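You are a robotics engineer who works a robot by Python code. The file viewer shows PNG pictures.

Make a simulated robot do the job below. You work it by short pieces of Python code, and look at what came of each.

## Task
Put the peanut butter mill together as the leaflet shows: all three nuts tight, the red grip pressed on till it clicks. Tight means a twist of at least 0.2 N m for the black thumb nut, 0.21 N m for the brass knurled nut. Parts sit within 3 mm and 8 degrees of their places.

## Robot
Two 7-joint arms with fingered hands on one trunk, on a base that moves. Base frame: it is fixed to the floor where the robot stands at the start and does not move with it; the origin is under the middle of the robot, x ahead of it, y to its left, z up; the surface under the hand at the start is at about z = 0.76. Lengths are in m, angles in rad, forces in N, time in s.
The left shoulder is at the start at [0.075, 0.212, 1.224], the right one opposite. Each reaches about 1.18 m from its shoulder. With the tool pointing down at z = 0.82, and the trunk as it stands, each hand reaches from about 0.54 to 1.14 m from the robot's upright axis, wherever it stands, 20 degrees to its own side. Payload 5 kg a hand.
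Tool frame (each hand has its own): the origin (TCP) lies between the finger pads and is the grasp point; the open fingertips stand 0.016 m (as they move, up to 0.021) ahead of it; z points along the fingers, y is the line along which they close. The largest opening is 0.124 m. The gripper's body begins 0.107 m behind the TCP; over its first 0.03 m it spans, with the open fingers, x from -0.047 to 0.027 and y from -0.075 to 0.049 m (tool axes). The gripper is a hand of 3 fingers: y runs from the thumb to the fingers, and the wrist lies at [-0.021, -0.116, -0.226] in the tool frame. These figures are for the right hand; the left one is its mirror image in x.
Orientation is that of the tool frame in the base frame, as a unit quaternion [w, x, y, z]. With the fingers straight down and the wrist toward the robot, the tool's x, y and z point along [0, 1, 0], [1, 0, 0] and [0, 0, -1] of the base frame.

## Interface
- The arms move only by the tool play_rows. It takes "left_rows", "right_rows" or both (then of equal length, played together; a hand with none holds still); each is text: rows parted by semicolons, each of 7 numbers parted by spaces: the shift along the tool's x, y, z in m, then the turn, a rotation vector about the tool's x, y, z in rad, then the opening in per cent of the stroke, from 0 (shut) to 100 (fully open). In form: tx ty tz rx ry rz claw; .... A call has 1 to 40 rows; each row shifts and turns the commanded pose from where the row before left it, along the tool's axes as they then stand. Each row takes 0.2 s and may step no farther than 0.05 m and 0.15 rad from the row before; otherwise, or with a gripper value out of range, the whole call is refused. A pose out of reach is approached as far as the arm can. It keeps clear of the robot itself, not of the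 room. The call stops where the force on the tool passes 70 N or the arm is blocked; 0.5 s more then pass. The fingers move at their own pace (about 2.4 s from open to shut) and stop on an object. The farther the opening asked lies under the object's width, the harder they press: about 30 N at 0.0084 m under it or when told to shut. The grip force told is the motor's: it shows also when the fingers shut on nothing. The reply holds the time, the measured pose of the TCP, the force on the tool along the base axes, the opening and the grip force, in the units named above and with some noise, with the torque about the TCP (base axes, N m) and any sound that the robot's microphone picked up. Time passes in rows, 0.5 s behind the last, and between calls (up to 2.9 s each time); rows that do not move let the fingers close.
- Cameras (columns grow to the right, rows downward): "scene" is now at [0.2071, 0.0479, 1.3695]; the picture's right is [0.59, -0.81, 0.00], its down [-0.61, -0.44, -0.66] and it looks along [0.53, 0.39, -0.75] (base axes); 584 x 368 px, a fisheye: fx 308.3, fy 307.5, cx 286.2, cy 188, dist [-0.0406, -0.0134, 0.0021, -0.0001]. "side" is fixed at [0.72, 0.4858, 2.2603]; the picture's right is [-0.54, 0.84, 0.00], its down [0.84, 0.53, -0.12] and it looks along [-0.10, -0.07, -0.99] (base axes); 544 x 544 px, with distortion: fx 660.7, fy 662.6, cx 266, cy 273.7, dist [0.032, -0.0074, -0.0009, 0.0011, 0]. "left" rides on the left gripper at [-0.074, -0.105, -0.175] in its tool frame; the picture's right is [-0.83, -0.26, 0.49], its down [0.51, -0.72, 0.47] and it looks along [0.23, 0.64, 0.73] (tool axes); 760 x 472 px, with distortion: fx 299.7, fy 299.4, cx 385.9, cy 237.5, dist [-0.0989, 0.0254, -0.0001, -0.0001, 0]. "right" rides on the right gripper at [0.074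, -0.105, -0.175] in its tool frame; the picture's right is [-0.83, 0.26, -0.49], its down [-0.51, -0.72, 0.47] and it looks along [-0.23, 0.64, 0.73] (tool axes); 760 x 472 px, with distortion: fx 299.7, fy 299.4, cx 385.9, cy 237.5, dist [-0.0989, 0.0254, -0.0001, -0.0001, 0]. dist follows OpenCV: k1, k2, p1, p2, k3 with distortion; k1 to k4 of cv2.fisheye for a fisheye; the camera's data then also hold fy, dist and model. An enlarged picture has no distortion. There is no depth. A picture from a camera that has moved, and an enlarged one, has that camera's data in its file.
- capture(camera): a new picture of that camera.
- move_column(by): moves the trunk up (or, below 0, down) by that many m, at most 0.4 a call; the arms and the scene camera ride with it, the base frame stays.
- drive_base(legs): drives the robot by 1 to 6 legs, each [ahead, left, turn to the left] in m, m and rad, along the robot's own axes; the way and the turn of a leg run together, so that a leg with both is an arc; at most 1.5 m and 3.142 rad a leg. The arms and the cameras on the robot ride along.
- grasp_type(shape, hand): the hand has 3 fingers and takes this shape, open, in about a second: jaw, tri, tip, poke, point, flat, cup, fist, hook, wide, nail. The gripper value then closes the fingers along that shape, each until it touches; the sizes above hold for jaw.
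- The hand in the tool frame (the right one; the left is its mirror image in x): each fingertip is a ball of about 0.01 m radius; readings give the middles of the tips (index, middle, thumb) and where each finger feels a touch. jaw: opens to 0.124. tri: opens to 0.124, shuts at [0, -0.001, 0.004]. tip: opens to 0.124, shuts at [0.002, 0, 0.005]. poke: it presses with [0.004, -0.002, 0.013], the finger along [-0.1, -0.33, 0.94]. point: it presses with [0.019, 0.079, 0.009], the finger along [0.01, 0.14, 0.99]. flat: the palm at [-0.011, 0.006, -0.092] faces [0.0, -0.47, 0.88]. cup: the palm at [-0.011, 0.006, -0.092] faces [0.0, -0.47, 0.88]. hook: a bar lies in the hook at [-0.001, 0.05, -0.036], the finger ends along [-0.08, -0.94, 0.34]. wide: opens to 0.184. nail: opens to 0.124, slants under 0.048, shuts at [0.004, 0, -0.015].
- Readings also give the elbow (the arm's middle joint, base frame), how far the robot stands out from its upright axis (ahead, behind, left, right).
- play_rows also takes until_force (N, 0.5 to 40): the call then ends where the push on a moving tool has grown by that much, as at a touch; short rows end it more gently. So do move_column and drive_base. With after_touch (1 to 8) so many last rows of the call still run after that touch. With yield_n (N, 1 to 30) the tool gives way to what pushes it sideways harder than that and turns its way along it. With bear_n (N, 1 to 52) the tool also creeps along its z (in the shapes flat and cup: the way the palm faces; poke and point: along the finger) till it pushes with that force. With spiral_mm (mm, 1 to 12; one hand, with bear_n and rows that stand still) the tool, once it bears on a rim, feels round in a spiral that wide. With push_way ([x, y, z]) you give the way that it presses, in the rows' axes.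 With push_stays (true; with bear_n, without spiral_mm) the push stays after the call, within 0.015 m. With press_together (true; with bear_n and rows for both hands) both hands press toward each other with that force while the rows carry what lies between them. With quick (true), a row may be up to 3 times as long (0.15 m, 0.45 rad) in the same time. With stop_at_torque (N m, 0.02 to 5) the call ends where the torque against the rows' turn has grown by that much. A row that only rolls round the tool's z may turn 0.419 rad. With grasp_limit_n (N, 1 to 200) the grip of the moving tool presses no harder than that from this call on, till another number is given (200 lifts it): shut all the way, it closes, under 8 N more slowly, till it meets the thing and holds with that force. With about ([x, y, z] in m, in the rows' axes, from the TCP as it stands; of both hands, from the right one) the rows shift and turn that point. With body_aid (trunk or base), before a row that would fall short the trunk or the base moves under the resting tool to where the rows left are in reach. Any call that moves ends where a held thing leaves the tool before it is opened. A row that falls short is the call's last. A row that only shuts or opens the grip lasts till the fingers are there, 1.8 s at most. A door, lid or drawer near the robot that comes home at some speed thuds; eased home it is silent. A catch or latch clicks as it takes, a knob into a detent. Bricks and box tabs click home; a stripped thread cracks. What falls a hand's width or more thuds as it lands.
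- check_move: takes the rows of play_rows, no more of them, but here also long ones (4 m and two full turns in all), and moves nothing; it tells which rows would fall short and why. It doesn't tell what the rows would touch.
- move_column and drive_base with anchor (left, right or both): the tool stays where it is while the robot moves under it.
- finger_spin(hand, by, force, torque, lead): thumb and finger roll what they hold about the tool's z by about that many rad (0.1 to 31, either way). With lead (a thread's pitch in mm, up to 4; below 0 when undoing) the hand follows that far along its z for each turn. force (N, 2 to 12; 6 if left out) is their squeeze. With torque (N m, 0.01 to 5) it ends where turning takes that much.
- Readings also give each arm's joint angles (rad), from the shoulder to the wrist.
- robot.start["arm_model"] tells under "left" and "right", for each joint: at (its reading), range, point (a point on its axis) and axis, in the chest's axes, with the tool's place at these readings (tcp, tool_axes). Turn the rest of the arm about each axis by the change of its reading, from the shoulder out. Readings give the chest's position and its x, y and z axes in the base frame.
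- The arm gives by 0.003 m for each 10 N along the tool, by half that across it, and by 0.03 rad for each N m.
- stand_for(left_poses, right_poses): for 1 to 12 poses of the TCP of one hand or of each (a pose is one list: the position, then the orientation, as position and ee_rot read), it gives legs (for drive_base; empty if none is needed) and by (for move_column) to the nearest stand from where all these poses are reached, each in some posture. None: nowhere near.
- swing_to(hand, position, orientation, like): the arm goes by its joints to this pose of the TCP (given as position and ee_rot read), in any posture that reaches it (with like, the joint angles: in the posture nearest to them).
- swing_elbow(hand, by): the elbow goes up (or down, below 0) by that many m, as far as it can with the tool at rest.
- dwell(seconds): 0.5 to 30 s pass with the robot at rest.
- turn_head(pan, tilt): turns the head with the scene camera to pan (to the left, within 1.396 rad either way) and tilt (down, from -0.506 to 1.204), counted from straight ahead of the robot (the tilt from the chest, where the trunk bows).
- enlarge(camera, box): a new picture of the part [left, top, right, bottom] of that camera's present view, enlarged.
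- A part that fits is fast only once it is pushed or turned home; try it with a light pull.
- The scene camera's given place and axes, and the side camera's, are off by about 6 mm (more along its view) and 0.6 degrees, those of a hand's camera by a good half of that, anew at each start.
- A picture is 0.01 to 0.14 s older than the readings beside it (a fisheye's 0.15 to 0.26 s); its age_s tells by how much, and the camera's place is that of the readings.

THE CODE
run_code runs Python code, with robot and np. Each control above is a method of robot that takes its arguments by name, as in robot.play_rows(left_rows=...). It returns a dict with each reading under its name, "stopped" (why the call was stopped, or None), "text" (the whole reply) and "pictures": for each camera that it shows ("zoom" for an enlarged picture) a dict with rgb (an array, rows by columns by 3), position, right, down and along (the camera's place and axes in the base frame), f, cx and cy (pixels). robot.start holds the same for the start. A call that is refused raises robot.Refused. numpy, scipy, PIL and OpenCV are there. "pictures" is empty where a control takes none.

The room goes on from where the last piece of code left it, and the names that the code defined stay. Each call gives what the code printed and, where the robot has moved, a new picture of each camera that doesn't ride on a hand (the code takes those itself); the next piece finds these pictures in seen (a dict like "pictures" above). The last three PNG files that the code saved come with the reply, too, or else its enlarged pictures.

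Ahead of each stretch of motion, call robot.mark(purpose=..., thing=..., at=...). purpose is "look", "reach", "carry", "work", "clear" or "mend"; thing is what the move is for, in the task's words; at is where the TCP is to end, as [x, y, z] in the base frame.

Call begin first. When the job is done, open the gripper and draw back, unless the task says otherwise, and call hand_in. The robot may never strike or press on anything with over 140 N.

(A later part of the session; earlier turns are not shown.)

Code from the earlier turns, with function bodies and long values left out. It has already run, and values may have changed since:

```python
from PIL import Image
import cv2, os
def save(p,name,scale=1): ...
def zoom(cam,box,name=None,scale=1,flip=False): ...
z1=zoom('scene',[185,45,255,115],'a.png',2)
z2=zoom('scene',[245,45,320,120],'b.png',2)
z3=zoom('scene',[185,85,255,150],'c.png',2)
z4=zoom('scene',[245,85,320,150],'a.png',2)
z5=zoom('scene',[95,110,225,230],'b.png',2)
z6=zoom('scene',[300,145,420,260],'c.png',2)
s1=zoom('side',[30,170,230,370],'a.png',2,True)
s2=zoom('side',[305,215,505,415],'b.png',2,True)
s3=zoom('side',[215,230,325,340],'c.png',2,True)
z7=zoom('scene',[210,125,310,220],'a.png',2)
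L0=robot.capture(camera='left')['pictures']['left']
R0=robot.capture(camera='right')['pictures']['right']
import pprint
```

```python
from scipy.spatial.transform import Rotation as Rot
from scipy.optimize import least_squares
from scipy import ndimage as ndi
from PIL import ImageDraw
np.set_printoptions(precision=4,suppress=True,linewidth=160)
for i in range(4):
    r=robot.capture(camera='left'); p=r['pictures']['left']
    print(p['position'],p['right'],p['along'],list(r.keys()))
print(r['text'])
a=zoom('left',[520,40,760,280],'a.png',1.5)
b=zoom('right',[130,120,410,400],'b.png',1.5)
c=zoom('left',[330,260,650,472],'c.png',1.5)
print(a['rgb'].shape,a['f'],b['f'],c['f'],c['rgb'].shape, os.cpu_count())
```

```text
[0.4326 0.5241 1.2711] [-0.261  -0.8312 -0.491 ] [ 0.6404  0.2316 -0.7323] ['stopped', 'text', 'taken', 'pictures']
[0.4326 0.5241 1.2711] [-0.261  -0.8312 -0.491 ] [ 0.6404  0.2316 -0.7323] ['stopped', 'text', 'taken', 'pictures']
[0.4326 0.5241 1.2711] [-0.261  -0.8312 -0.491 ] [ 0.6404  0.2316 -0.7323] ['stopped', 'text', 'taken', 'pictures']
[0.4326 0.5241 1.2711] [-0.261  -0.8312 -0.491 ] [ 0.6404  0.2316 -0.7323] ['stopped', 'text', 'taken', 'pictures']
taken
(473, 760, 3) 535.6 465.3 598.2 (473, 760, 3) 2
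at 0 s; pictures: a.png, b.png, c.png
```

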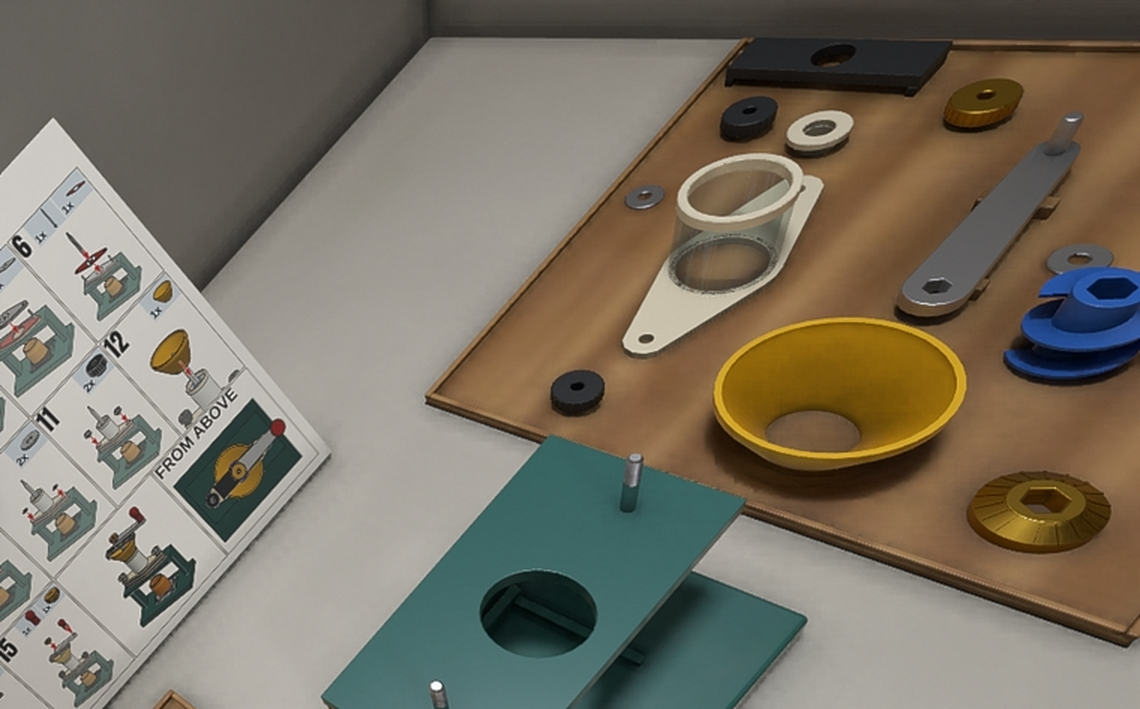

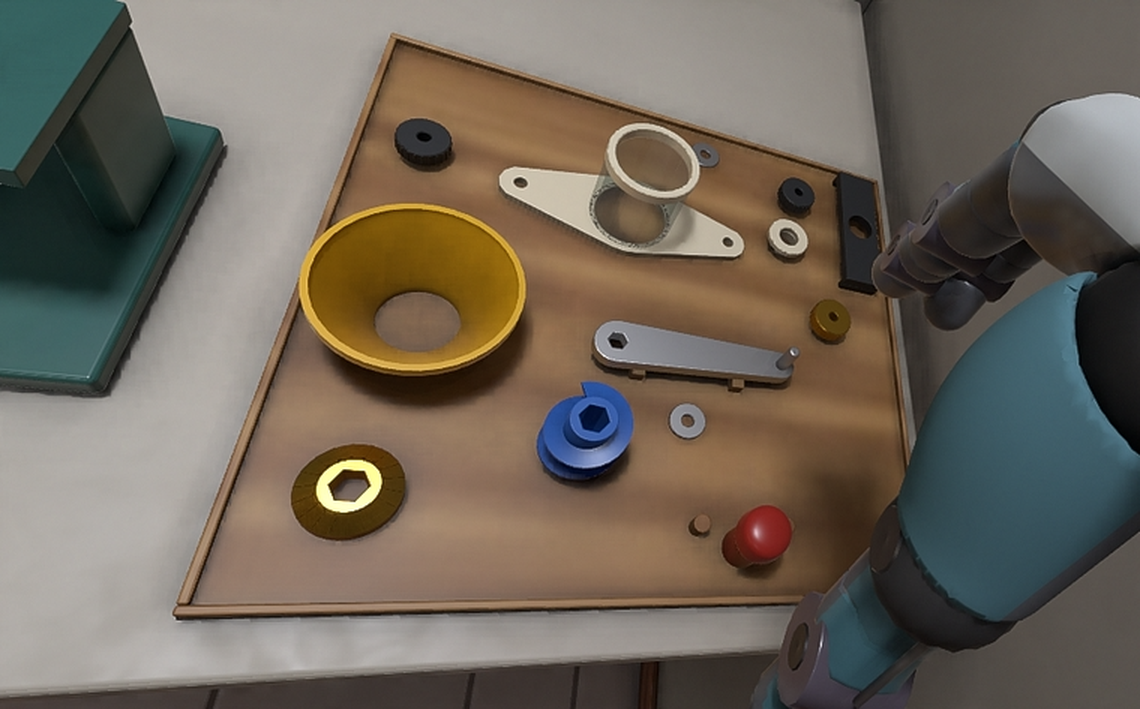

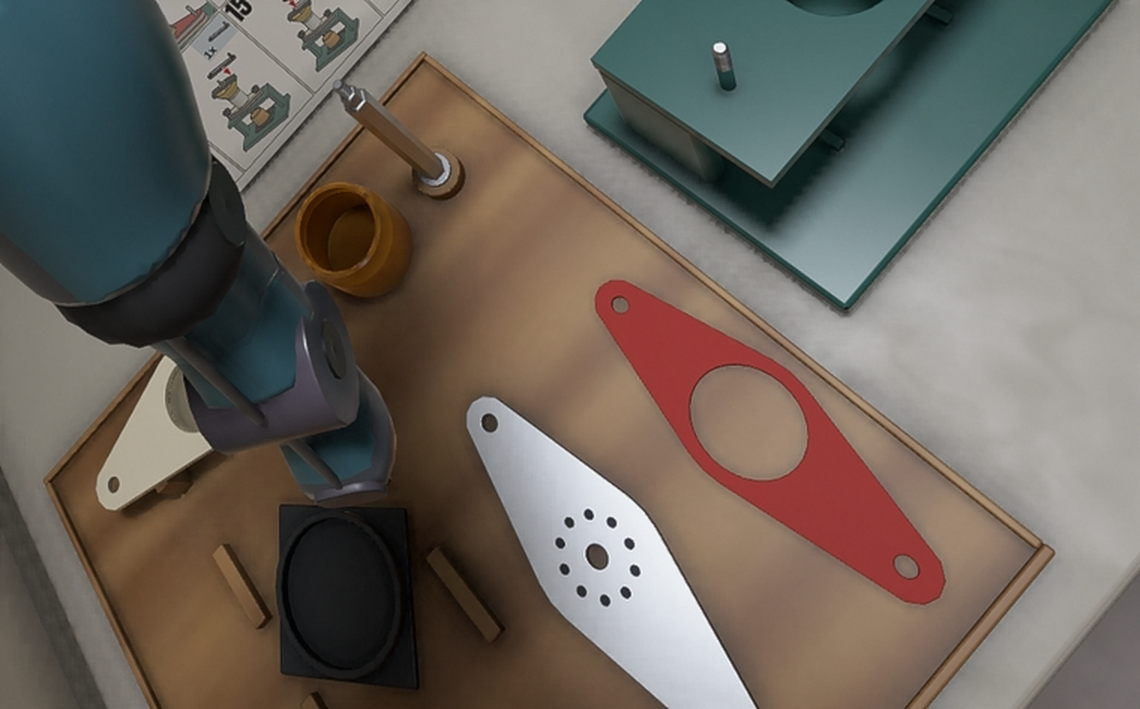

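```python
lib1=r'''
CAM={c:np.zeros(6) for c in ['scene','side','left','right']}
def campose(p,corr=None):
    R=np.array([p['right'],p['down'],p['along']],float).T
    U,_,Vt=np.linalg.svd(R); R=U@Vt
    c=CAM[p['cam']] if corr is None else corr
    C=np.array(p['position'],float)+R@c[3:]
    return R@Rot.from_rotvec(c[:3]).as_matrix(),C
def proj(p,X,corr=None):
    R,C=campose(p,corr); X=np.asarray(X,float); Y=(X-C)@R
    x=Y[...,0]/Y[...,2]; y=Y[...,1]/Y[...,2]
    if p.get('dist') is not None:
        d=p['dist']; r2=x*x+y*y
        if p['model']=='fisheye':
            r=np.sqrt(r2)+1e-12; th=np.arctan2(np.hypot(Y[...,0],Y[...,1]),Y[...,2]); t2=th*th
            k=th*(1+d[0]*t2+d[1]*t2**2+d[2]*t2**3+d[3]*t2**4)/r; x,y=x*k,y*k
        else:
            k=1+d[0]*r2+d[1]*r2**2+d[4]*r2**3
            x,y=x*k+2*d[2]*x*y+d[3]*(r2+2*x*x), y*k+d[2]*(r2+2*y*y)+2*d[3]*x*y
    return np.stack([p['f']*x+p['cx'],p.get('fy',p['f'])*y+p['cy']],-1)
def ray(p,uv,corr=None):
    R,C=campose(p,corr); uv=np.asarray(uv,float)
    if p.get('dist') is not None:
        K=np.array([[p['f'],0,p['cx']],[0,p['fy'],p['cy']],[0,0,1.]])
        q=uv.reshape(-1,1,2)
        xy=(cv2.fisheye.undistortPoints(q,K,np.array(p['dist'][:4])) if p['model']=='fisheye' else cv2.undistortPoints(q,K,np.array(p['dist']))).reshape(uv.shape)
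    else: xy=(uv-[p['cx'],p['cy']])/p['f']
    d=np.concatenate([xy,np.ones(uv.shape[:-1]+(1,))],-1)@R.T
    return C,d/np.linalg.norm(d,axis=-1,keepdims=True)
def onz(p,uv,z):
    C,d=ray(p,uv); return C+d*((z-C[2])/d[...,2:3])
def tri(*obs):
    A=np.zeros((3,3)); b=np.zeros(3); rs=[]
    for p,uv in obs:
        C,d=ray(p,uv); M=np.eye(3)-np.outer(d,d); A+=M; b+=M@C; rs.append((C,M))
    X=np.linalg.solve(A,b)
    return X,np.array([np.linalg.norm(M@(X-C)) for C,M in rs])
def cap(cam):
    p=robot.capture(camera=cam)['pictures'][cam]; p['cam']=cam; return p
def zoom(cam,box,name=None,scale=1,flip=False):
    p=robot.enlarge(camera=cam,box=[int(round(b)) for b in box])['pictures']['zoom']; p['cam']=cam
    if name:
        im=Image.fromarray(np.ascontiguousarray(p['rgb'][::-1,::-1] if flip else p['rgb']))
        if scale!=1: im=im.resize((int(im.width*scale),int(im.height*scale)),Image.LANCZOS)
        im.save(name)
    return p
def look(cam,X,rad,name=None,scale=1,full=None):
    f=full or cap(cam); R,C=campose(f); X=np.asarray(X,float)
    v=X-C; v/=np.linalg.norm(v); e1=np.cross(v,R[:,1]); e1/=np.linalg.norm(e1); e2=np.cross(v,e1)
    t=np.linspace(0,2*np.pi,16); uv=proj(f,X+rad*(np.outer(np.cos(t),e1)+np.outer(np.sin(t),e2)))
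    H,W=f['rgb'].shape[:2]; lo=uv.min(0); hi=uv.max(0)
    box=[max(0,lo[0]),max(0,lo[1]),min(W,hi[0]),min(H,hi[1])]
    if box[2]-box[0]<8 or box[3]-box[1]<8: return None
    return zoom(cam,box,name,scale)
'''
exec(lib1)
for p in [z1,z2,z3,z4,z5,z6,z7]: p['cam']='scene'
for p in [s1,s2,s3]: p['cam']='side'
a['cam']='left'; c['cam']='left'; b['cam']='right'; la,lc,rb=a,c,b
L0['cam']='left';R0['cam']='right'
S=lambda u,v:(543.5-(u+.5)/2+0.0,543.5-(v+.5)/2)
H2=lambda u,v:((u+.5)/2-.5,(v+.5)/2-.5)
H15=lambda u,v:((u+.5)/1.5-.5,(v+.5)/1.5-.5)
print(seen['scene'].get('model') if 'seen' in globals() and seen else robot.start['pictures']['scene'].get('model'))
P={}
P['studL']=[(s3,S(225,527)),(z7,H2(247,231)),(lc,H15(720,47)),(la,H15(437,686))]
P['studR']=[(s3,S(850,639)),(z7,H2(874,326)),(la,H15(635,457)),(R0,H15(17,172))]
P['dFL']=[(s3,S(167,263)),(z7,H2(247,214)),(lc,H15(591,61))]
P['dFR']=[(s3,S(992,408)),(z7,H2(1035,333)),(la,H15(549,436)),(R0,H15(144,185))]
P['dNR']=[(s3,S(922,791)),(z7,H2(952,605)),(la,H15(746,499)),(R0,H15(82,285))]
P['dNL']=[(s3,S(101,645)),(z7,H2(111,467)),(lc,H15(772,182))]
P['g1a']=[(s2,S(889,628)),(z5,H2(1018,653)),(lc,H15(620,304))]
P['g1b']=[(s2,S(830,936)),(z5,H2(860,916)),(lc,H15(906,566))]
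P['hL']=[(s1,S(377,357)),(z6,H2(471,343)),(la,H15(647,338)),(rb,H15(521,182))]
P['hR']=[(s1,S(685,435)),(z6,H2(917,437)),(rb,H15(727,241))]
P['spL']=[(s2,S(295,223)),(z5,H2(565,316)),(lc,H15(114,484))]
P['spR']=[(s2,S(621,283)),(z5,H2(842,358))]
P['shaft']=[(s2,S(861,359)),(z5,H2(1025,170)),(lc,H15(339,85))]
for k,o in P.items(): X,e=tri(*o); print(k,X,e*1000)
```

```text
fisheye
studL [0.5665 0.4703 0.9164] [4.2547 2.1442 1.2431 1.1476]
studR [0.6166 0.3505 0.9148] [2.687  1.9927 0.4534 1.8263]
dFL [0.6024 0.5111 0.8758] [3.4003 1.9307 1.8878]
dFR [0.6708 0.3482 0.8747] [2.221  2.1902 0.8281 1.4483]
dNR [0.5949 0.3159 0.8755] [3.1476 2.0894 0.1936 2.3757]
dNL [0.5268 0.4793 0.8766] [4.0578 2.5804 1.6713]
g1a [0.5288 0.5576 0.7787] [4.8591 2.4749 2.5517]
g1b [0.4077 0.5107 0.779 ] [5.5121 3.1554 2.4278]
hL [0.7535 0.2273 0.7839] [0.2817 1.7001 1.9558 0.4219]
hR [0.7946 0.1055 0.7868] [1.7635 0.8959 2.6551]
spL [0.5427 0.8425 0.8008] [5.2825 1.9245 4.2294]
spR [0.5918 0.722  0.8039] [3.0234 3.0234]
shaft [0.6255 0.6113 0.9211] [4.6954 1.4962 3.5486]
at 0 s; pictures: none, as the robot has not moved
```

```python
def sheet(items,name,cols=3,size=520):
    ims=[]
    for it in items:
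        if it is None: continue
        im=it if isinstance(it,Image.Image) else Image.fromarray(it['rgb'])
        s=size/max(im.size); ims.append(im.resize((int(im.width*s),int(im.height*s)),Image.LANCZOS))
    rows=(len(ims)+cols-1)//cols; h=max(i.height for i in ims)
    W=Image.new('RGB',(size*min(cols,len(ims)),h*rows))
    for i,im in enumerate(ims): W.paste(im,((i%cols)*size,(i//cols)*h))
    W.save(name)
F0={c:cap(c) for c in CAM}
obj0={}
for k,uv,z in [('nutA',(259,313),.79),('washA',(680,246),.78),('nutB',(838,329),.79),('bush',(797,427),.79),('bridge',(953,396),.79),('bnut',(839,584),.79),('hopper',(264,592),.82),('crankH',(483,629),.79),('crankP',(727,675),.79),('washB',(568,730),.78),('auger',(438,772),.82),('burr',(193,786),.79),('grip',(630,922),.82),('housing',(559,406),.83)]:
    obj0[k]=onz(s1,S(*uv),z); 
for k,uv,z in [('spout',(458,253),.80),('jar',(752,316),.83),('shaftB',(901,358),.79),('drip',(429,521),.785),('gask1',(860,783),.78)]:
    obj0[k]=onz(s2,S(*uv),z)
obj0['steel']=onz(z5,H2(735,713),.783); obj0['gask2']=onz(z5,H2(382,723),.787)
for k,v in obj0.items(): print(k,v)
ZR={k:look('right',obj0[k],r,full=F0['right']) for k,r in [('nutA',.03),('hopper',.06),('burr',.035),('auger',.045),('grip',.04),('housing',.08),('crankH',.03),('crankP',.03),('bnut',.03),('bush',.04),('bridge',.06),('washB',.03)]}
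sheet(list(ZR.values())[:6],'a.png',3,600); sheet(list(ZR.values())[6:],'b.png',3,600)
print({k:v['f'] for k,v in ZR.items()})
```

```text
nutA [0.7426 0.2791 0.79  ]
washA [0.8586 0.1475 0.78  ]
nutB [0.8645 0.0764 0.79  ]
bush [0.8223 0.0677 0.79  ]
bridge [0.8672 0.0212 0.79  ]
bnut [0.7781 0.0164 0.79  ]
hopper [0.6493 0.2195 0.82  ]
crankH [0.6836 0.1294 0.79  ]
crankP [0.722  0.0338 0.79  ]
washB [0.6671 0.0734 0.78  ]
auger [0.6258 0.1193 0.82  ]
burr [0.5642 0.194  0.79  ]
grip [0.6163 0.0187 0.82  ]
housing [0.7754 0.1637 0.83  ]
spout [0.564  0.7857 0.8   ]
jar [0.6085 0.6695 0.83  ]
shaftB [0.6235 0.6149 0.79  ]
drip [0.463  0.7429 0.785 ]
gask1 [0.4653 0.5379 0.78  ]
steel [0.4443 0.6148 0.783 ]
gask2 [0.3631 0.7126 0.787 ]
{'nutA': 2917.5, 'hopper': 1237.2, 'burr': 1845.7, 'auger': 1673.0, 'grip': 1924.8, 'housing': 1175.3, 'crankH': 3012.5, 'crankP': 3338.8, 'bnut': 3717.6, 'bush': 2928.4, 'bridge': 2102.4, 'washB': 3059.5}
at 0 s; pictures: a.png, b.png
```

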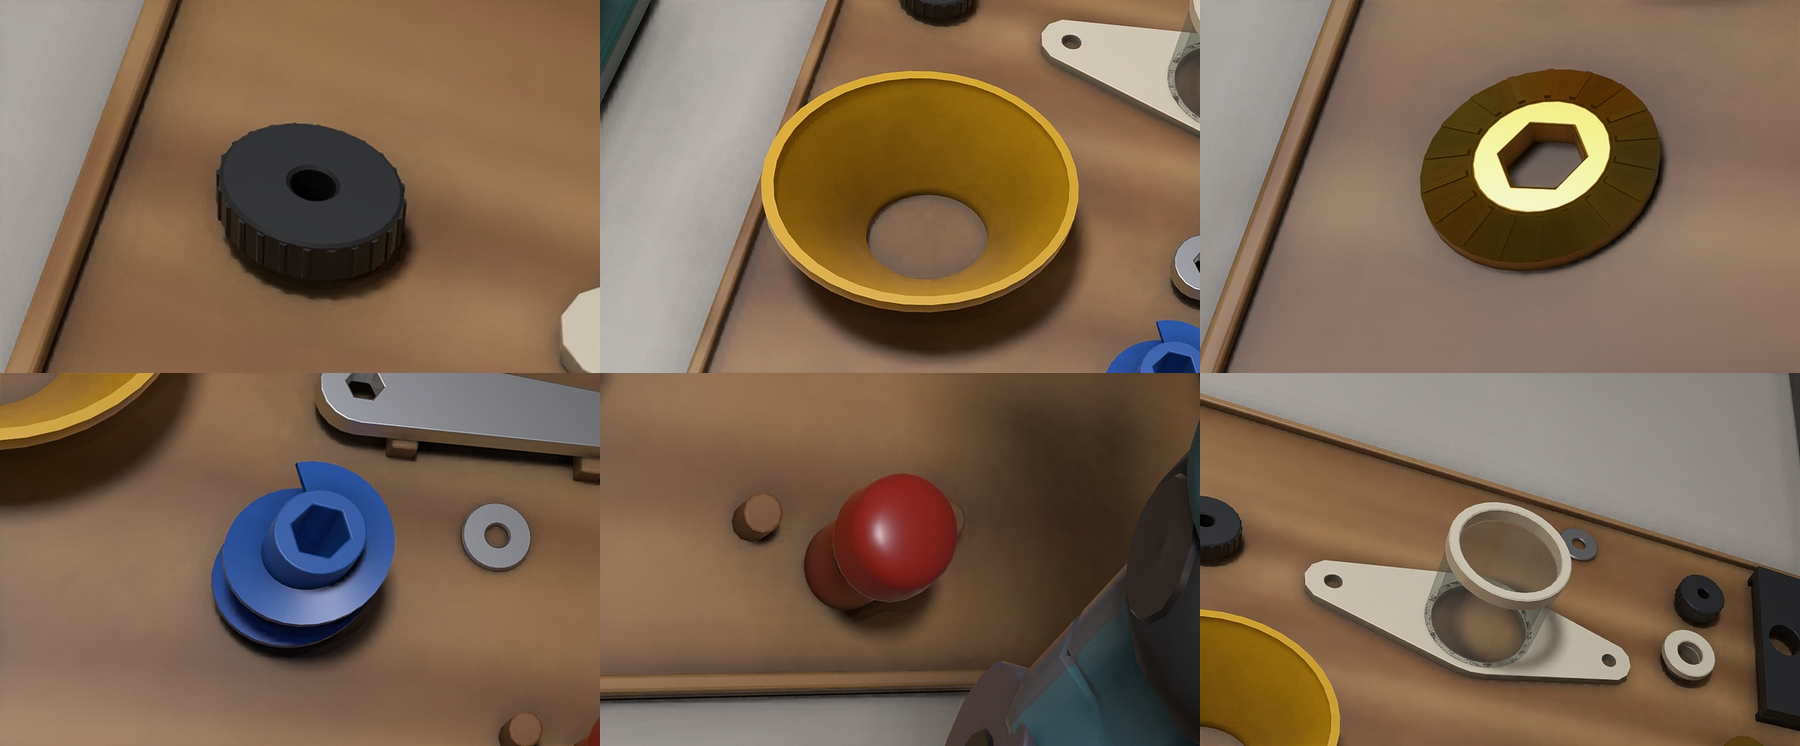

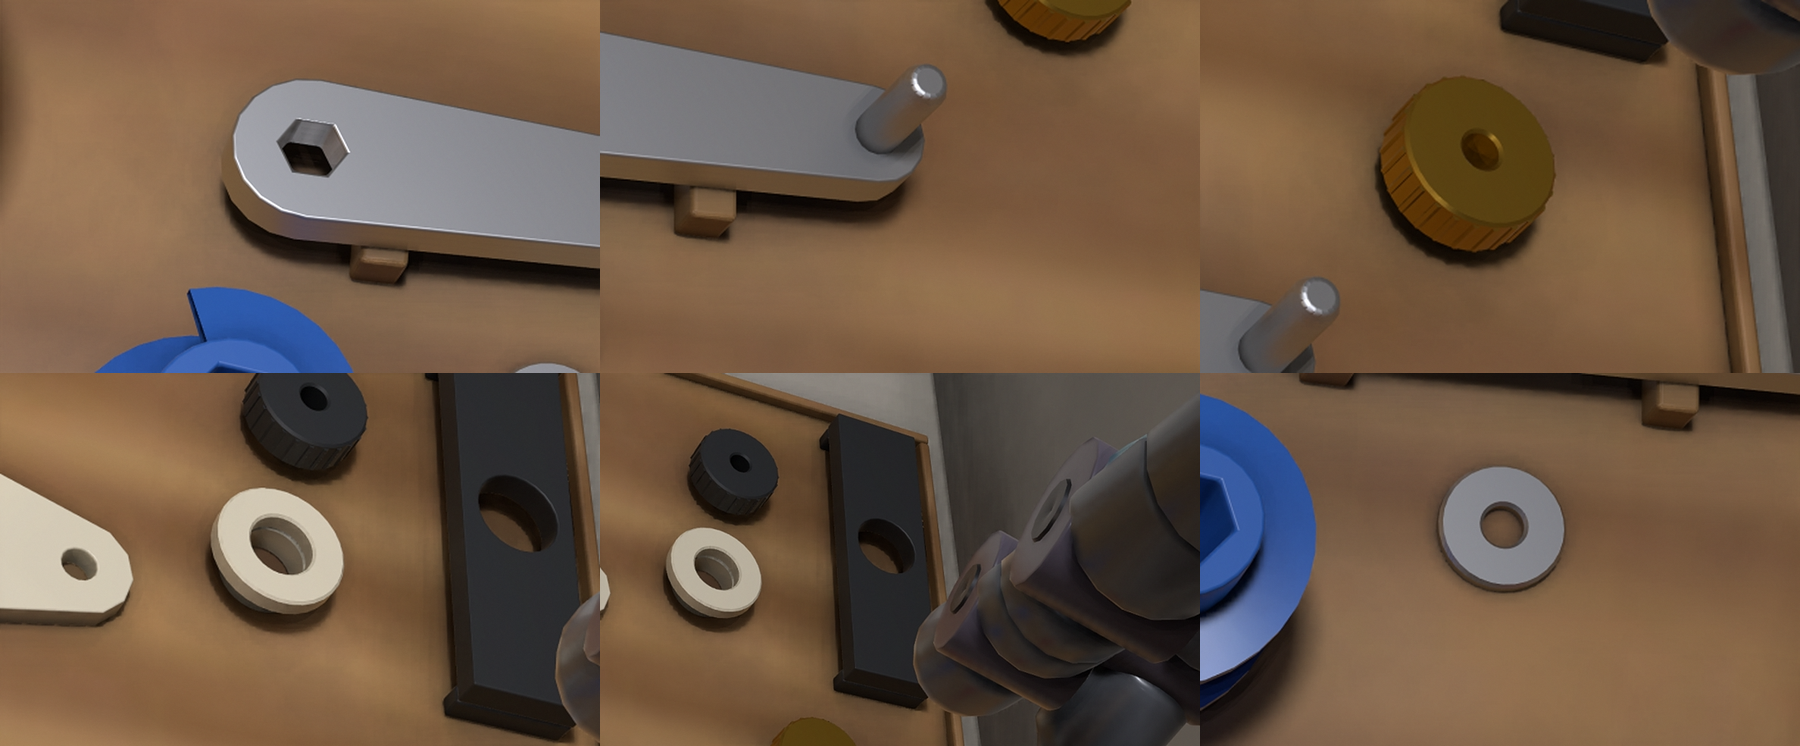

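```python
up=lambda X,d:np.array(X)+[0,0,d]
ZS={k:look('scene',X,r,full=F0['scene']) for k,X,r in [('spout',obj0['spout'],.09),('jar',up(obj0['jar'],-.02),.06),('shaftT',[.6255,.6113,.90],.04),('shaftB',obj0['shaftB'],.04),('drip',obj0['drip'],.06),('gask1',obj0['gask1'],.09),('steel',obj0['steel'],.09),('gask2',obj0['gask2'],.09)]}
sheet(list(ZS.values()),'a.png',4,480)
ZL={k:look('left',X,r,full=F0['left']) for k,X,r in [('jar',up(obj0['jar'],-.02),.05),('shaftT',[.6255,.6113,.90],.03),('shaftB',obj0['shaftB'],.03),('drip',obj0['drip'],.05),('gask1',obj0['gask1'],.08),('steel',obj0['steel'],.08),('auger',up(obj0['auger'],-.02),.04),('housing',up(obj0['housing'],-.02),.07),('bush',obj0['bush'],.06)]}
sheet(list(ZL.values()),'b.png',3,620)
```

```text
at 0 s; pictures: a.png, b.png
```

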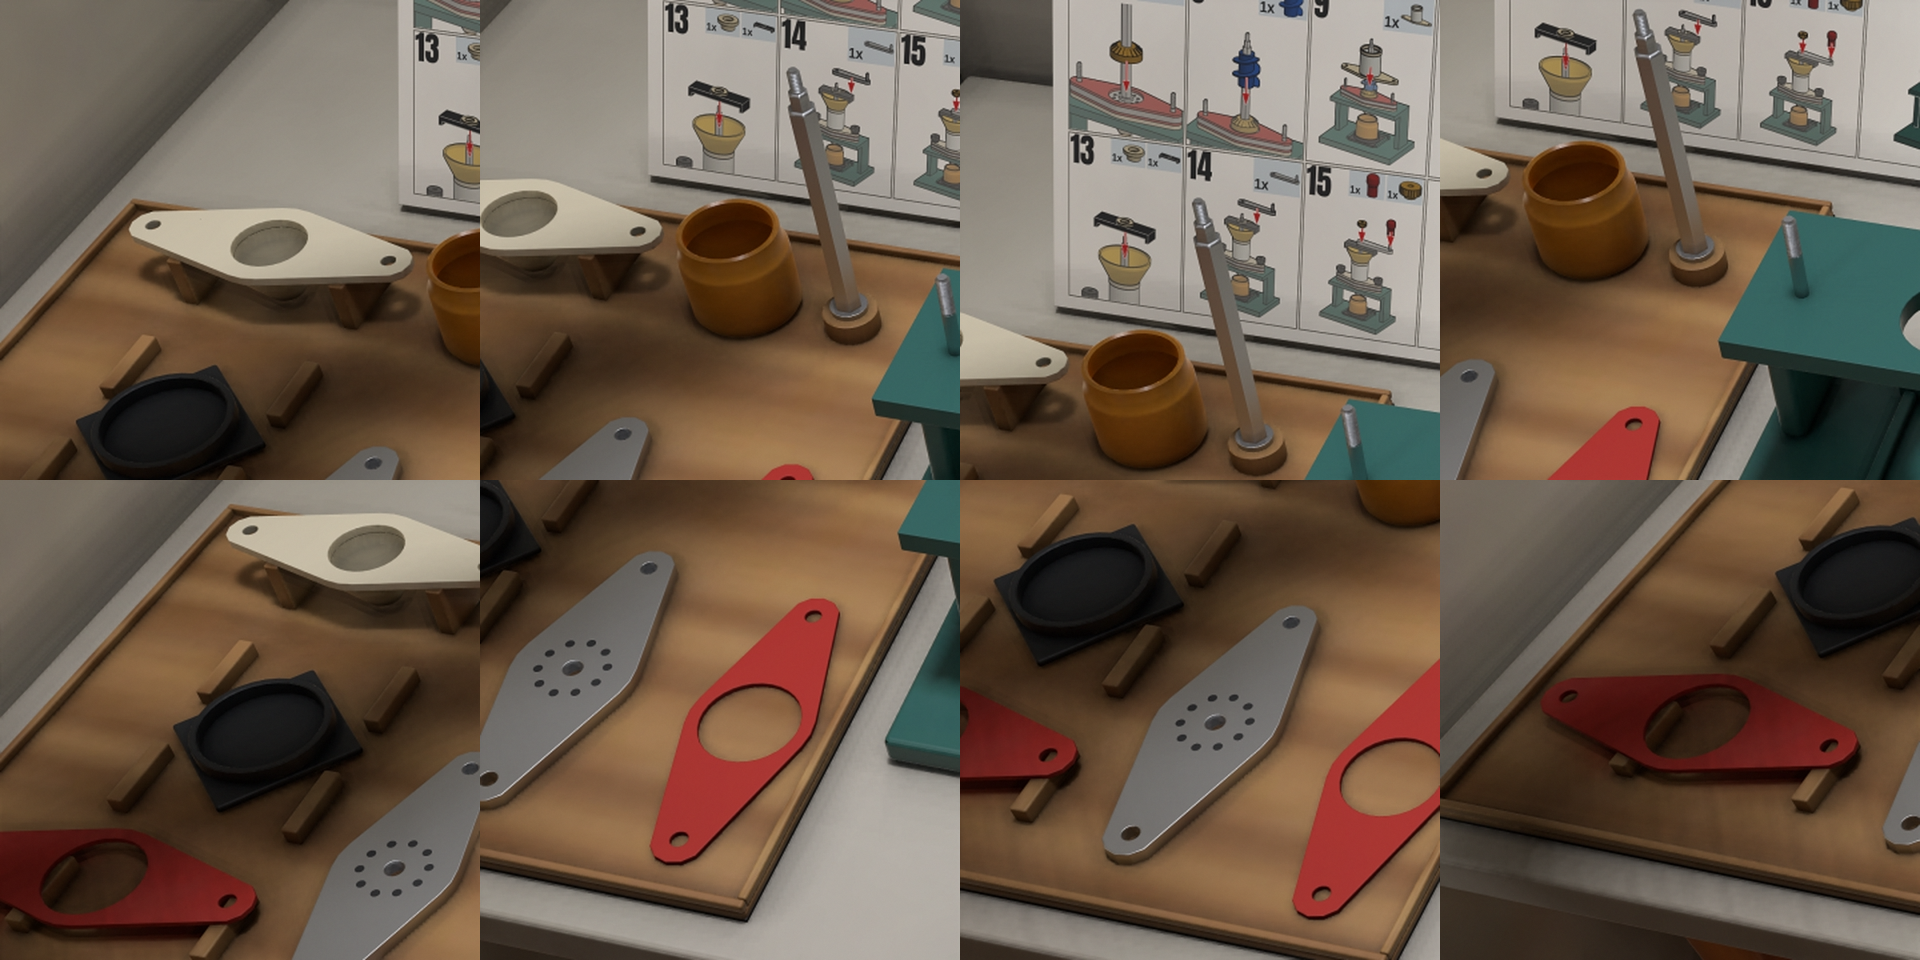

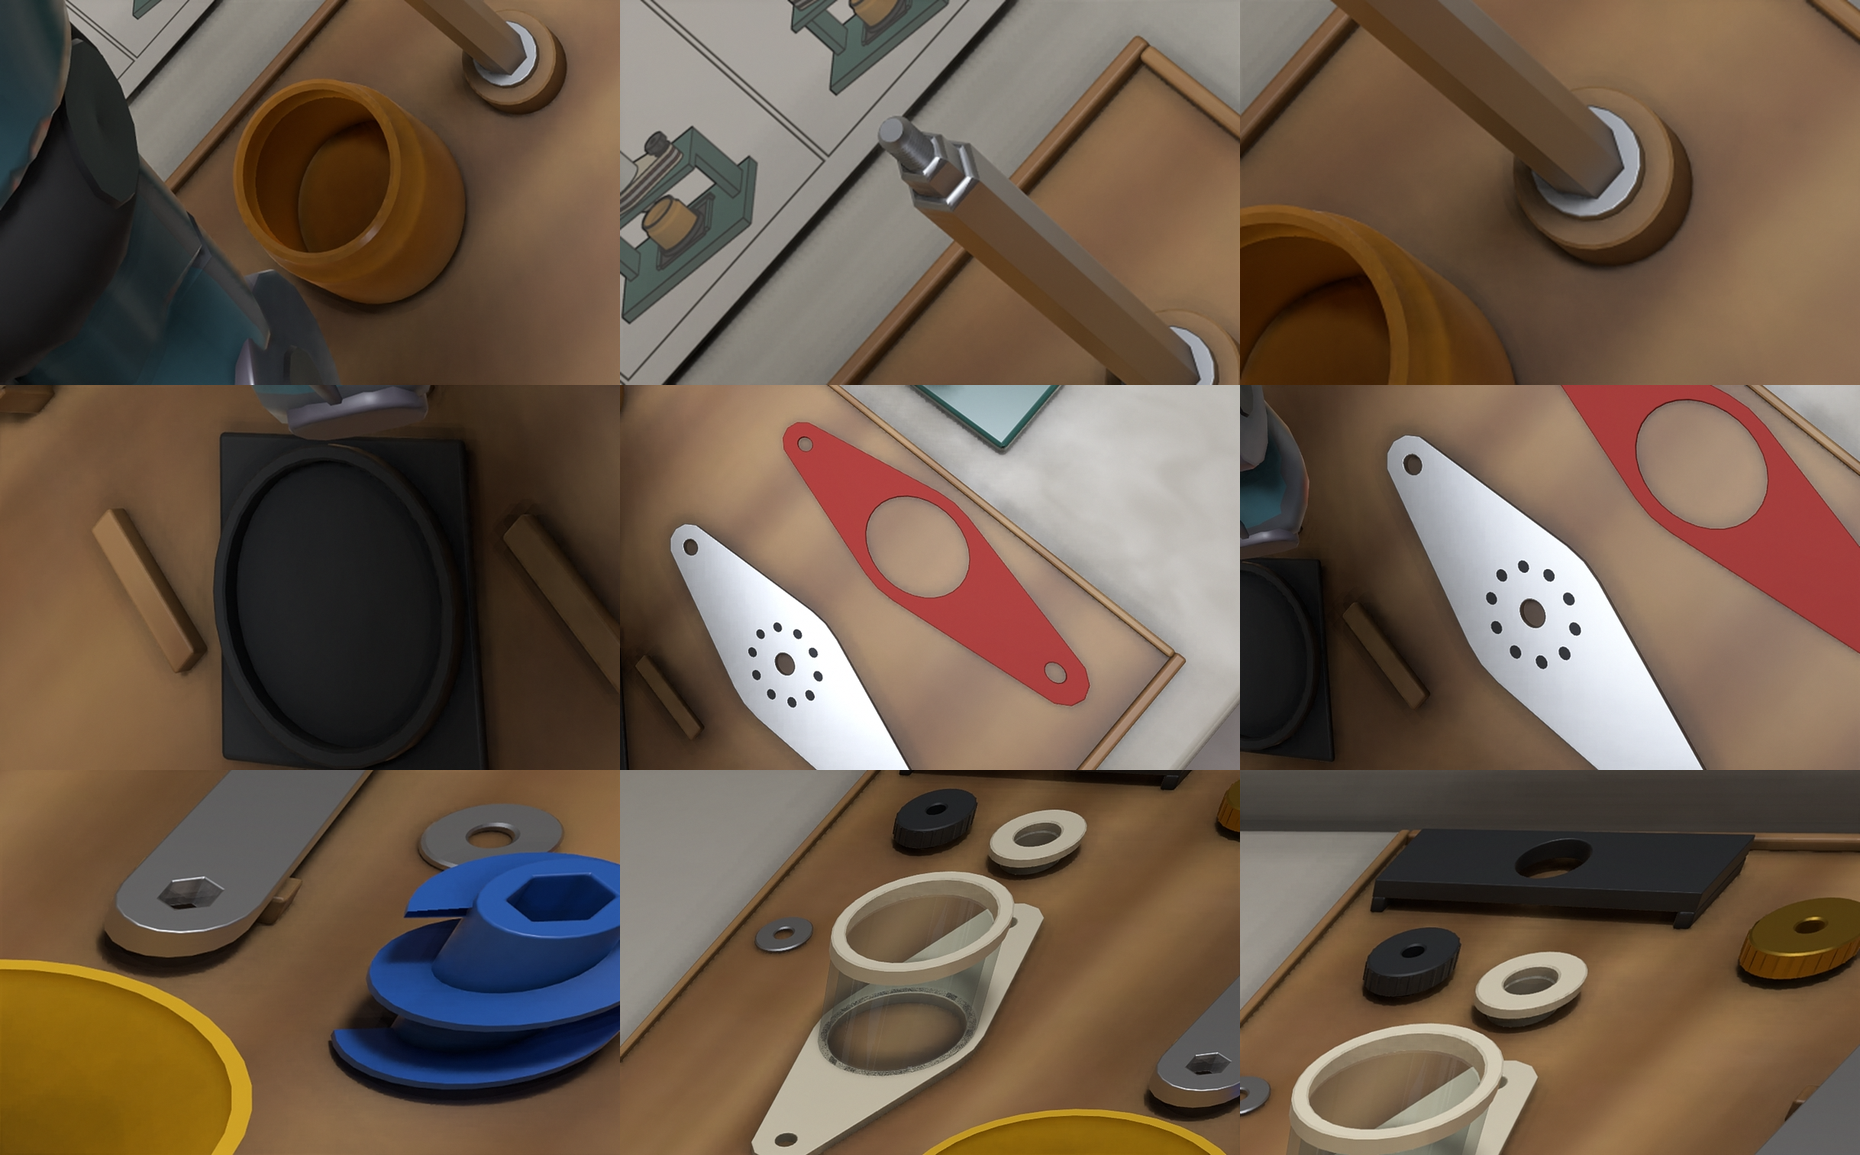

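```python
lib2=r'''
M={}; PRI={}
for c_,sr,st in [('scene',.007,.005),('side',.007,.005),('left',.004,.0025),('right',.004,.0025)]:
    for i in range(6): M[f'{c_}_{i}']=0.; PRI[f'{c_}_{i}']=(0.,sr if i<3 else st)
class Trk(dict):
    def __getitem__(s,k): s.used.add(k); return dict.__getitem__(s,k)
def shot(p):
    if 'shot' not in p: p['shot']=p['cam']+'@'+','.join('%.4f'%v for v in list(p['position'])+list(p['along']))
    return p['shot']
def corr_of(p,m=None):
    m=M if m is None else m
    c=np.array([m[f"{p['cam']}_{i}"] for i in range(6)]); s=shot(p)
    if s+'_0' in m: c=c+np.array([m[f'{s}_{i}'] for i in range(6)])
    return c
def freeshot(p,sr=.001,st=.0003):
    s=shot(p); ks=[f'{s}_{i}' for i in range(6)]
    for i,k in enumerate(ks): M.setdefault(k,0.); PRI[k]=(0.,sr if i<3 else st)
    return ks
def campose(p,corr=None):
    if '_R' not in p:
        R=np.array([p['right'],p['down'],p['along']],float).T
        U,_,Vt=np.linalg.svd(R); p['_R']=U@Vt
    R=p['_R']; c=corr_of(p) if corr is None else corr
    return R@cv2.Rodrigues(np.array(c[:3],float))[0],np.array(p['position'],float)+R@c[3:]
def Rz(a): c,s=np.cos(a),np.sin(a); return np.array([[c,-s,0],[s,c,0],[0,0,1.]])
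def V(m,k): return m[k] if isinstance(k,str) else (k(m) if callable(k) else k)
def frame(m,n):
    R=Rz(m[n+'.a']) if n+'.a' in m else np.eye(3)
    if n+'.rx' in m: R=R@cv2.Rodrigues(np.array([m[n+'.rx'],m[n+'.ry'],0.]))[0]
    return R,np.array([m[n+'.x'],m[n+'.y'],m[n+'.z']])
def body(n,X,a=None,tilt=False):
    M[n+'.x'],M[n+'.y'],M[n+'.z']=map(float,X)
    if a is not None: M[n+'.a']=float(a)
    if tilt: M[n+'.rx']=0.; M[n+'.ry']=0.
def pos(n): return frame(M,n)[1]
def W(n,l): R,o=frame(M,n); return o+np.asarray(l,float)@R.T
def circ(n,r,c=(0,0,0),N=48,t0=0,t1=2*np.pi,side=None):
    t=t0+(t1-t0)*(np.arange(N)+.5)/N; U=np.stack([np.cos(t),np.sin(t),0*t],1); T=np.stack([-np.sin(t),np.cos(t),0*t],1)
    def f(m,C):
        R,o=frame(m,n); cc=np.array([V(m,k) for k in c],float)
        return o+(cc+V(m,r)*U)@R.T,T@R.T
    if side:
        def vis(m,C):
            R,o=frame(m,n); cc=o+R@np.array([V(m,k) for k in c],float); v=(C-cc)@R; v=v[:2]/np.linalg.norm(v[:2])
            return (U[:,:2]@v)*(1 if side=='near' else -1)>-0.15
        f.vis=vis
    return f
def seg(n,A,B,N=20,tr=.08):
    t=np.linspace(tr,1-tr,N)[:,None]
    def f(m,C):
        R,o=frame(m,n); a=np.array([V(m,k) for k in A],float); b=np.array([V(m,k) for k in B],float)
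        return o+(a+(b-a)*t)@R.T,np.tile((b-a)@R.T/np.linalg.norm(b-a),(N,1))
    return f
def cyl(n,r,c,z0,z1,N=10):
    t=np.linspace(.05,.95,N)
    def f(m,C):
        R,o=frame(m,n); cc=np.array([V(m,c[0]),V(m,c[1]),0.]); v=(C-o)@R-cc; d=np.hypot(v[0],v[1]); rr=V(m,r)
        ph=np.arctan2(v[1],v[0]); al=np.arccos(min(1,rr/d)); za,zb=V(m,z0),V(m,z1); out=[]
        for s in (1,-1): out.append(cc+np.stack([np.full(N,rr*np.cos(ph+s*al)),np.full(N,rr*np.sin(ph+s*al)),za+(zb-za)*t],1))
        return o+np.vstack(out)@R.T,np.tile(R[:,2],(2*N,1))
    return f
def hexa(n,af,z=0,c=(0,0),N=6,ph=0):
    # corners at ph+60k deg in the body's axes
    t=np.linspace(.2,.8,N)[:,None]; A=ph+np.arange(7)*np.pi/3; K=np.stack([np.cos(A),np.sin(A),0*A],1)/np.sqrt(3)
    U=np.vstack([K[i]+(K[i+1]-K[i])*t for i in range(6)]); T=np.repeat((K[1:]-K[:-1])*np.sqrt(3),N,0)
    def f(m,C):
        R,o=frame(m,n); return o+(U*V(m,af)+[V(m,c[0]),V(m,c[1]),V(m,z)])@R.T,T@R.T
    return f
def pt(n,l=(0,0,0)):
    def f(m,C):
        R,o=frame(m,n); return (o+R@np.array([V(m,k) for k in l],float))[None],None
    return f
def smooth(p,s):
    k='_s%.1f'%s
    if k not in p: p[k]=cv2.GaussianBlur(np.sqrt(p['rgb'].astype(np.float32)*255+100),(0,0),s)
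    return p[k]
def detect(p,f,wmm=1.0,thr=1.2,keep=None,sig=None):
    R,C=campose(p); X,T=f(M,C); uv=proj(p,X); t=proj(p,X+1e-4*T)-uv; t/=np.linalg.norm(t,axis=1,keepdims=True)+1e-12
    n=np.stack([t[:,1],-t[:,0]],1); ppm=p['f']/np.mean((X-C)@R[:,2])*1e-3
    w=max(2.5,wmm*ppm); s=np.arange(-np.ceil(w)-1,np.ceil(w)+1.01,.5); H,Wd=p['rgb'].shape[:2]
    im=smooth(p,max(.8,round(.6*p['f']/(3960 if p['cam']=='side' else 1800),1)))
    prof=0
    for k in (-1.5,0,1.5):
        Q=(uv[:,None]+k*t[:,None]+s[None,:,None]*n[:,None]).astype(np.float32)
        prof=prof+cv2.remap(im,Q[...,0],Q[...,1],cv2.INTER_CUBIC,borderMode=cv2.BORDER_REPLICATE)/3
    g=np.linalg.norm(np.gradient(prof,.5,axis=1),axis=2)/np.sqrt(3); g=ndi.gaussian_filter1d(g,1,axis=1)
    pk=np.zeros_like(g); pk[:,1:-1]=g[:,1:-1]*((g[:,1:-1]>=g[:,:-2])&(g[:,1:-1]>g[:,2:]))
    sc=pk*np.exp(-.5*(s/(.7*w))**2); j=np.clip(sc.argmax(1),1,len(s)-2); i=np.arange(len(j))
    a_,b_,c_=g[i,j-1],g[i,j],g[i,j+1]; off=s[j]+.5*np.clip(.5*(a_-c_)/(a_-2*b_+c_-1e-9),-1,1)
    ok=(pk[i,j]>thr)&(uv[:,0]>w+2)&(uv[:,0]<Wd-w-3)&(uv[:,1]>w+2)&(uv[:,1]<H-w-3)&(((X-C)@R[:,2])>0)
    if hasattr(f,'vis'): ok&=f.vis(M,C)
    if keep is not None: ok&=keep(uv,X)
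    if 'mask' in p:
        q=np.clip(np.round(uv).astype(int),0,[Wd-1,H-1]); ok&=p['mask'][q[:,1],q[:,0]]
    idx=np.where(ok)[0]
    return dict(p=p,f=f,idx=idx,e=(uv+off[:,None]*n)[idx],n=n[idx],sig=sig or max(.5,.1*ppm),wt=min(1,np.sqrt(8/max(1,len(idx)))),ppm=ppm)
def pobs(p,f,uv,sig=1.): return dict(p=p,f=f,uv=np.array(uv,float),sig=sig,wt=1.)
def resid(o,m):
    c=corr_of(o['p'],m); R,C=campose(o['p'],c); X,_=o['f'](m,C)
    if 'uv' in o: return (proj(o['p'],X,c)-o['uv']).ravel()/o['sig']
    return ((proj(o['p'],X[o['idx']],c)-o['e'])*o['n']).sum(1)/o['sig']
COV={}
def solve(obs,free,it=8,rob=1.5):
    obs=[o for o in obs if 'uv' in o or len(o['idx'])>2]; dep=[]
    for o in obs:
        t=Trk(M); t.used=set(); resid(o,t); dep.append(t.used)
    used=set().union(*dep); keys=sorted(k for k in used if (free(k) if callable(free) else k in free)); ix={k:i for i,k in enumerate(keys)}
    for _ in range(it):
        H=np.zeros((len(keys),)*2); g=np.zeros(len(keys))
        for o,d in zip(obs,dep):
            ks=[k for k in d if k in ix]
            if not ks: continue
            r=resid(o,M); J=np.zeros((len(r),len(ks)))
            for j,k in enumerate(ks):
                v=M[k]; M[k]=v+1e-6; J[:,j]=(resid(o,M)-r)/1e-6; M[k]=v
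            w=o['wt']**2/(1+(r/rob)**2); I=[ix[k] for k in ks]
            H[np.ix_(I,I)]+=J.T@(J*w[:,None]); g[I]+=J.T@(w*r)
        for k,i in ix.items():
            if k in PRI: mu,sg=PRI[k]; H[i,i]+=1/sg**2; g[i]+=(M[k]-mu)/sg**2
            else: H[i,i]+=1/(.3 if k[-2:] in('.a','rx','ry') else .02)**2
        dx=-np.linalg.solve(H,g)
        for k,i in ix.items(): M[k]+=dx[i]
        if np.abs(dx).max()<2e-6: break
    sd=np.sqrt(np.diag(np.linalg.inv(H)))
    for k,i in ix.items(): COV[k]=sd[i]
    r=np.concatenate([resid(o,M) for o in obs]); return np.median(np.abs(r))*1.48
def show(*pre):
    for q in pre: print('  '.join('%s=%.4f(%.1f)'%(k,M[k],1e3*COV.get(k,0)) for k in M if k.startswith(q) and '@' not in k))
def overlay(p,feats=(),obs=(),scale=1.,crop=None,pts=()):
    im=Image.fromarray(p['rgb']); x0=y0=0
    if crop is not None: crop=[int(v) for v in crop]; im=im.crop(crop); x0,y0=crop[:2]
    im=im.resize((int(im.width*scale),int(im.height*scale)),Image.BICUBIC); d=ImageDraw.Draw(im); R,C=campose(p)
    def dot(q,col,r=1):
        u=(q[0]-x0+.5)*scale-.5; v=(q[1]-y0+.5)*scale-.5; d.ellipse([u-r,v-r,u+r,v+r],fill=col)
    for o in obs:
        if o['p'] is p and 'e' in o:
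            for q in o['e']: dot(q,(255,0,255))
    for f in feats:
        for q in proj(p,f(M,C)[0]): dot(q,(0,255,0))
    for X in pts: dot(proj(p,np.array(X,float)),(0,255,255),2)
    return im
def fit(pairs,free,ws=(2,1,.5),extra=(),thr=1.2):
    for w in ws:
        obs=[detect(p,f,w,thr) for p,f in pairs]; e=solve(obs+list(extra),free,it=4)
    return obs,e
def of(*names): return lambda k:'@' not in k and any(k.startswith(n+'.') or k==n for n in names)
'''
exec(lib2)
ZR6=lambda k,u,v:(ZR[k],((u+.5)*760/600-.5,(v+.5)*760/600-.5))
P['nutA']=[(s1,S(259,313)),(z6,H2(307,274)),(la,H15(577,386)),ZR6('nutA',313,183)]
P['burr']=[(s1,S(193,786)),(z6,H2(252,810)),(la,H15(1042,497)),ZR6('burr',342,155)]
P['washA']=[(s1,S(680,246)),(z6,H2(855,261)),(la,H15(644,196)),(rb,H15(707,154))]
P['crankH']=[(s1,S(483,629)),(la,H15(936,285)),ZR6('crankH',313,148)]
P['bnut']=[(s1,S(840,584)),(la,H15(986,94)),ZR6('bnut',281,149)]
P['steelc']=[(z5,H2(735,713)),(lc,H15(597,556))]
P['steelb']=[(z5,H2(636,844)),(s2,S(617,880))]
PO=[]
for k,o in P.items():
    body('p_'+k,tri(*o)[0]); PO+=[pobs(p,pt('p_'+k),uv,1.0) for p,uv in o]
for rob in (20,5,2): print(solve(PO,lambda k:True,rob=rob))
show('scene_','side_','left_','right_')
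for k,o in P.items(): print(k,pos('p_'+k),tri(*o)[1]*1000)
```

```text
0.255015447673519
0.2554414106357694
0.2502529639940417
scene_0=0.0004(3.5)  scene_1=-0.0018(2.7)  scene_2=0.0009(2.6)  scene_3=0.0025(2.2)  scene_4=0.0041(2.8)  scene_5=-0.0033(2.1)
side_0=-0.0037(2.9)  side_1=-0.0012(2.6)  side_2=-0.0065(2.6)  side_3=-0.0035(3.4)  side_4=-0.0001(3.8)  side_5=0.0059(4.0)
left_0=0.0001(2.7)  left_1=-0.0033(2.6)  left_2=-0.0041(2.4)  left_3=-0.0031(1.7)  left_4=0.0020(1.7)  left_5=-0.0003(1.7)
right_0=-0.0062(3.0)  right_1=0.0039(3.1)  right_2=0.0032(2.8)  right_3=0.0018(1.8)  right_4=-0.0006(1.8)  right_5=0.0006(1.7)
studL [0.5706 0.4719 0.9083] [0.2476 0.1152 0.2701 0.1358]
studR [0.6214 0.3508 0.9088] [0.0799 0.0675 0.2051 0.2031]
dFL [0.6065 0.5127 0.8684] [0.4473 0.1933 0.3444]
dFR [0.6764 0.3486 0.868 ] [0.2279 0.2733 0.4754 0.4594]
dNR [0.5996 0.3159 0.8686] [0.2568 0.3689 0.1858 0.5085]
dNL [0.5302 0.4803 0.8684] [0.1009 0.1098 0.1975]
g1a [0.5317 0.5596 0.7701] [0.1649 0.0805 0.1531]
g1b [0.4093 0.5116 0.7699] [0.0759 0.1232 0.0571]
hL [0.7612 0.226  0.7742] [0.2945 0.1006 0.5934 0.4077]
hR [0.8039 0.1021 0.7743] [0.6574 0.2901 0.8172]
spL [0.5433 0.8435 0.7987] [0.1244 0.2121 0.3051]
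spR [0.5938 0.7218 0.7994] [0.1116 0.1116]
shaft [0.6287 0.6136 0.916 ] [0.1936 0.117  0.2364]
nutA [0.7498 0.2781 0.7827] [0.1149 0.2227 0.3292 0.2625]
burr [0.5724 0.1918 0.7819] [0.4103 0.3935 1.0362 0.2927]
washA [0.8674 0.1463 0.7697] [0.1512 0.1623 0.577  0.8179]
crankH [0.6923 0.1285 0.7862] [0.2141 0.1475 0.1986]
bnut [0.7871 0.0158 0.7839] [0.2204 0.3774 0.279 ]
steelc [0.4443 0.6201 0.7743] [0.1506 0.1506]
steelb [0.3822 0.5981 0.7744] [0.1523 0.1523]
at 0 s; pictures: none, as the robot has not moved
```

```python
body('st',[.596,.4114,.8684],np.radians(22.8))
M.update({'st.sy':.0656,'st.sh':.040,'st.sr':.003,'st.hr':.0225,'st.x0':-.034,'st.x1':.049,'st.hy':.089,'st.th':.01})
neg=lambda k:(lambda m:-m[k])
ST={'hole':circ('st','st.hr'),
 'near':seg('st',('st.x0',neg('st.hy'),0),('st.x0','st.hy',0),30),'far':seg('st',('st.x1',neg('st.hy'),0),('st.x1','st.hy',0),30),
 'L':seg('st',('st.x0','st.hy',0),('st.x1','st.hy',0)),'R':seg('st',('st.x0',neg('st.hy'),0),('st.x1',neg('st.hy'),0)),
 'sL':cyl('st','st.sr',(0,'st.sy'),.004,.036),'sR':cyl('st','st.sr',(0,neg('st.sy')),.004,.036)}
def views(X,rad,cams,F):
    out=[]
    for c in cams:
        try: p=look(c,X,rad,full=F[c])
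        except robot.Refused as e: p=None
        if p is not None: out.append(p)
    return out
VS=views(pos('st'),.10,['side','scene','left'],F0)+[look('right',W('st',[0,-.06,0]),.06,full=F0['right'])]
pairs=[(p,f) for p in VS for k,f in ST.items() if not(p['cam']=='side' and k[0]=='s')]
obS,e=fit(pairs,of('st'),(1.5,.8,.5)); print(e); show('st.')
sheet([overlay(p,ST.values(),obS,1.6 if p['cam'] in('side','scene') else 1.2) for p in VS],'a.png',2,900)
```

```text
1.1618938766173506
st.x=0.5958(0.0)  st.y=0.4114(0.0)  st.z=0.8688(0.0)  st.a=0.3990(0.5)  st.sy=0.0657(0.0)  st.sh=0.0400(0.0)  st.sr=0.0029(0.0)  st.hr=0.0225(0.1)  st.x0=-0.0335(0.1)  st.x1=0.0495(0.1)  st.hy=0.0892(0.0)  st.th=0.0100(0.0)
at 0 s; pictures: a.png
```

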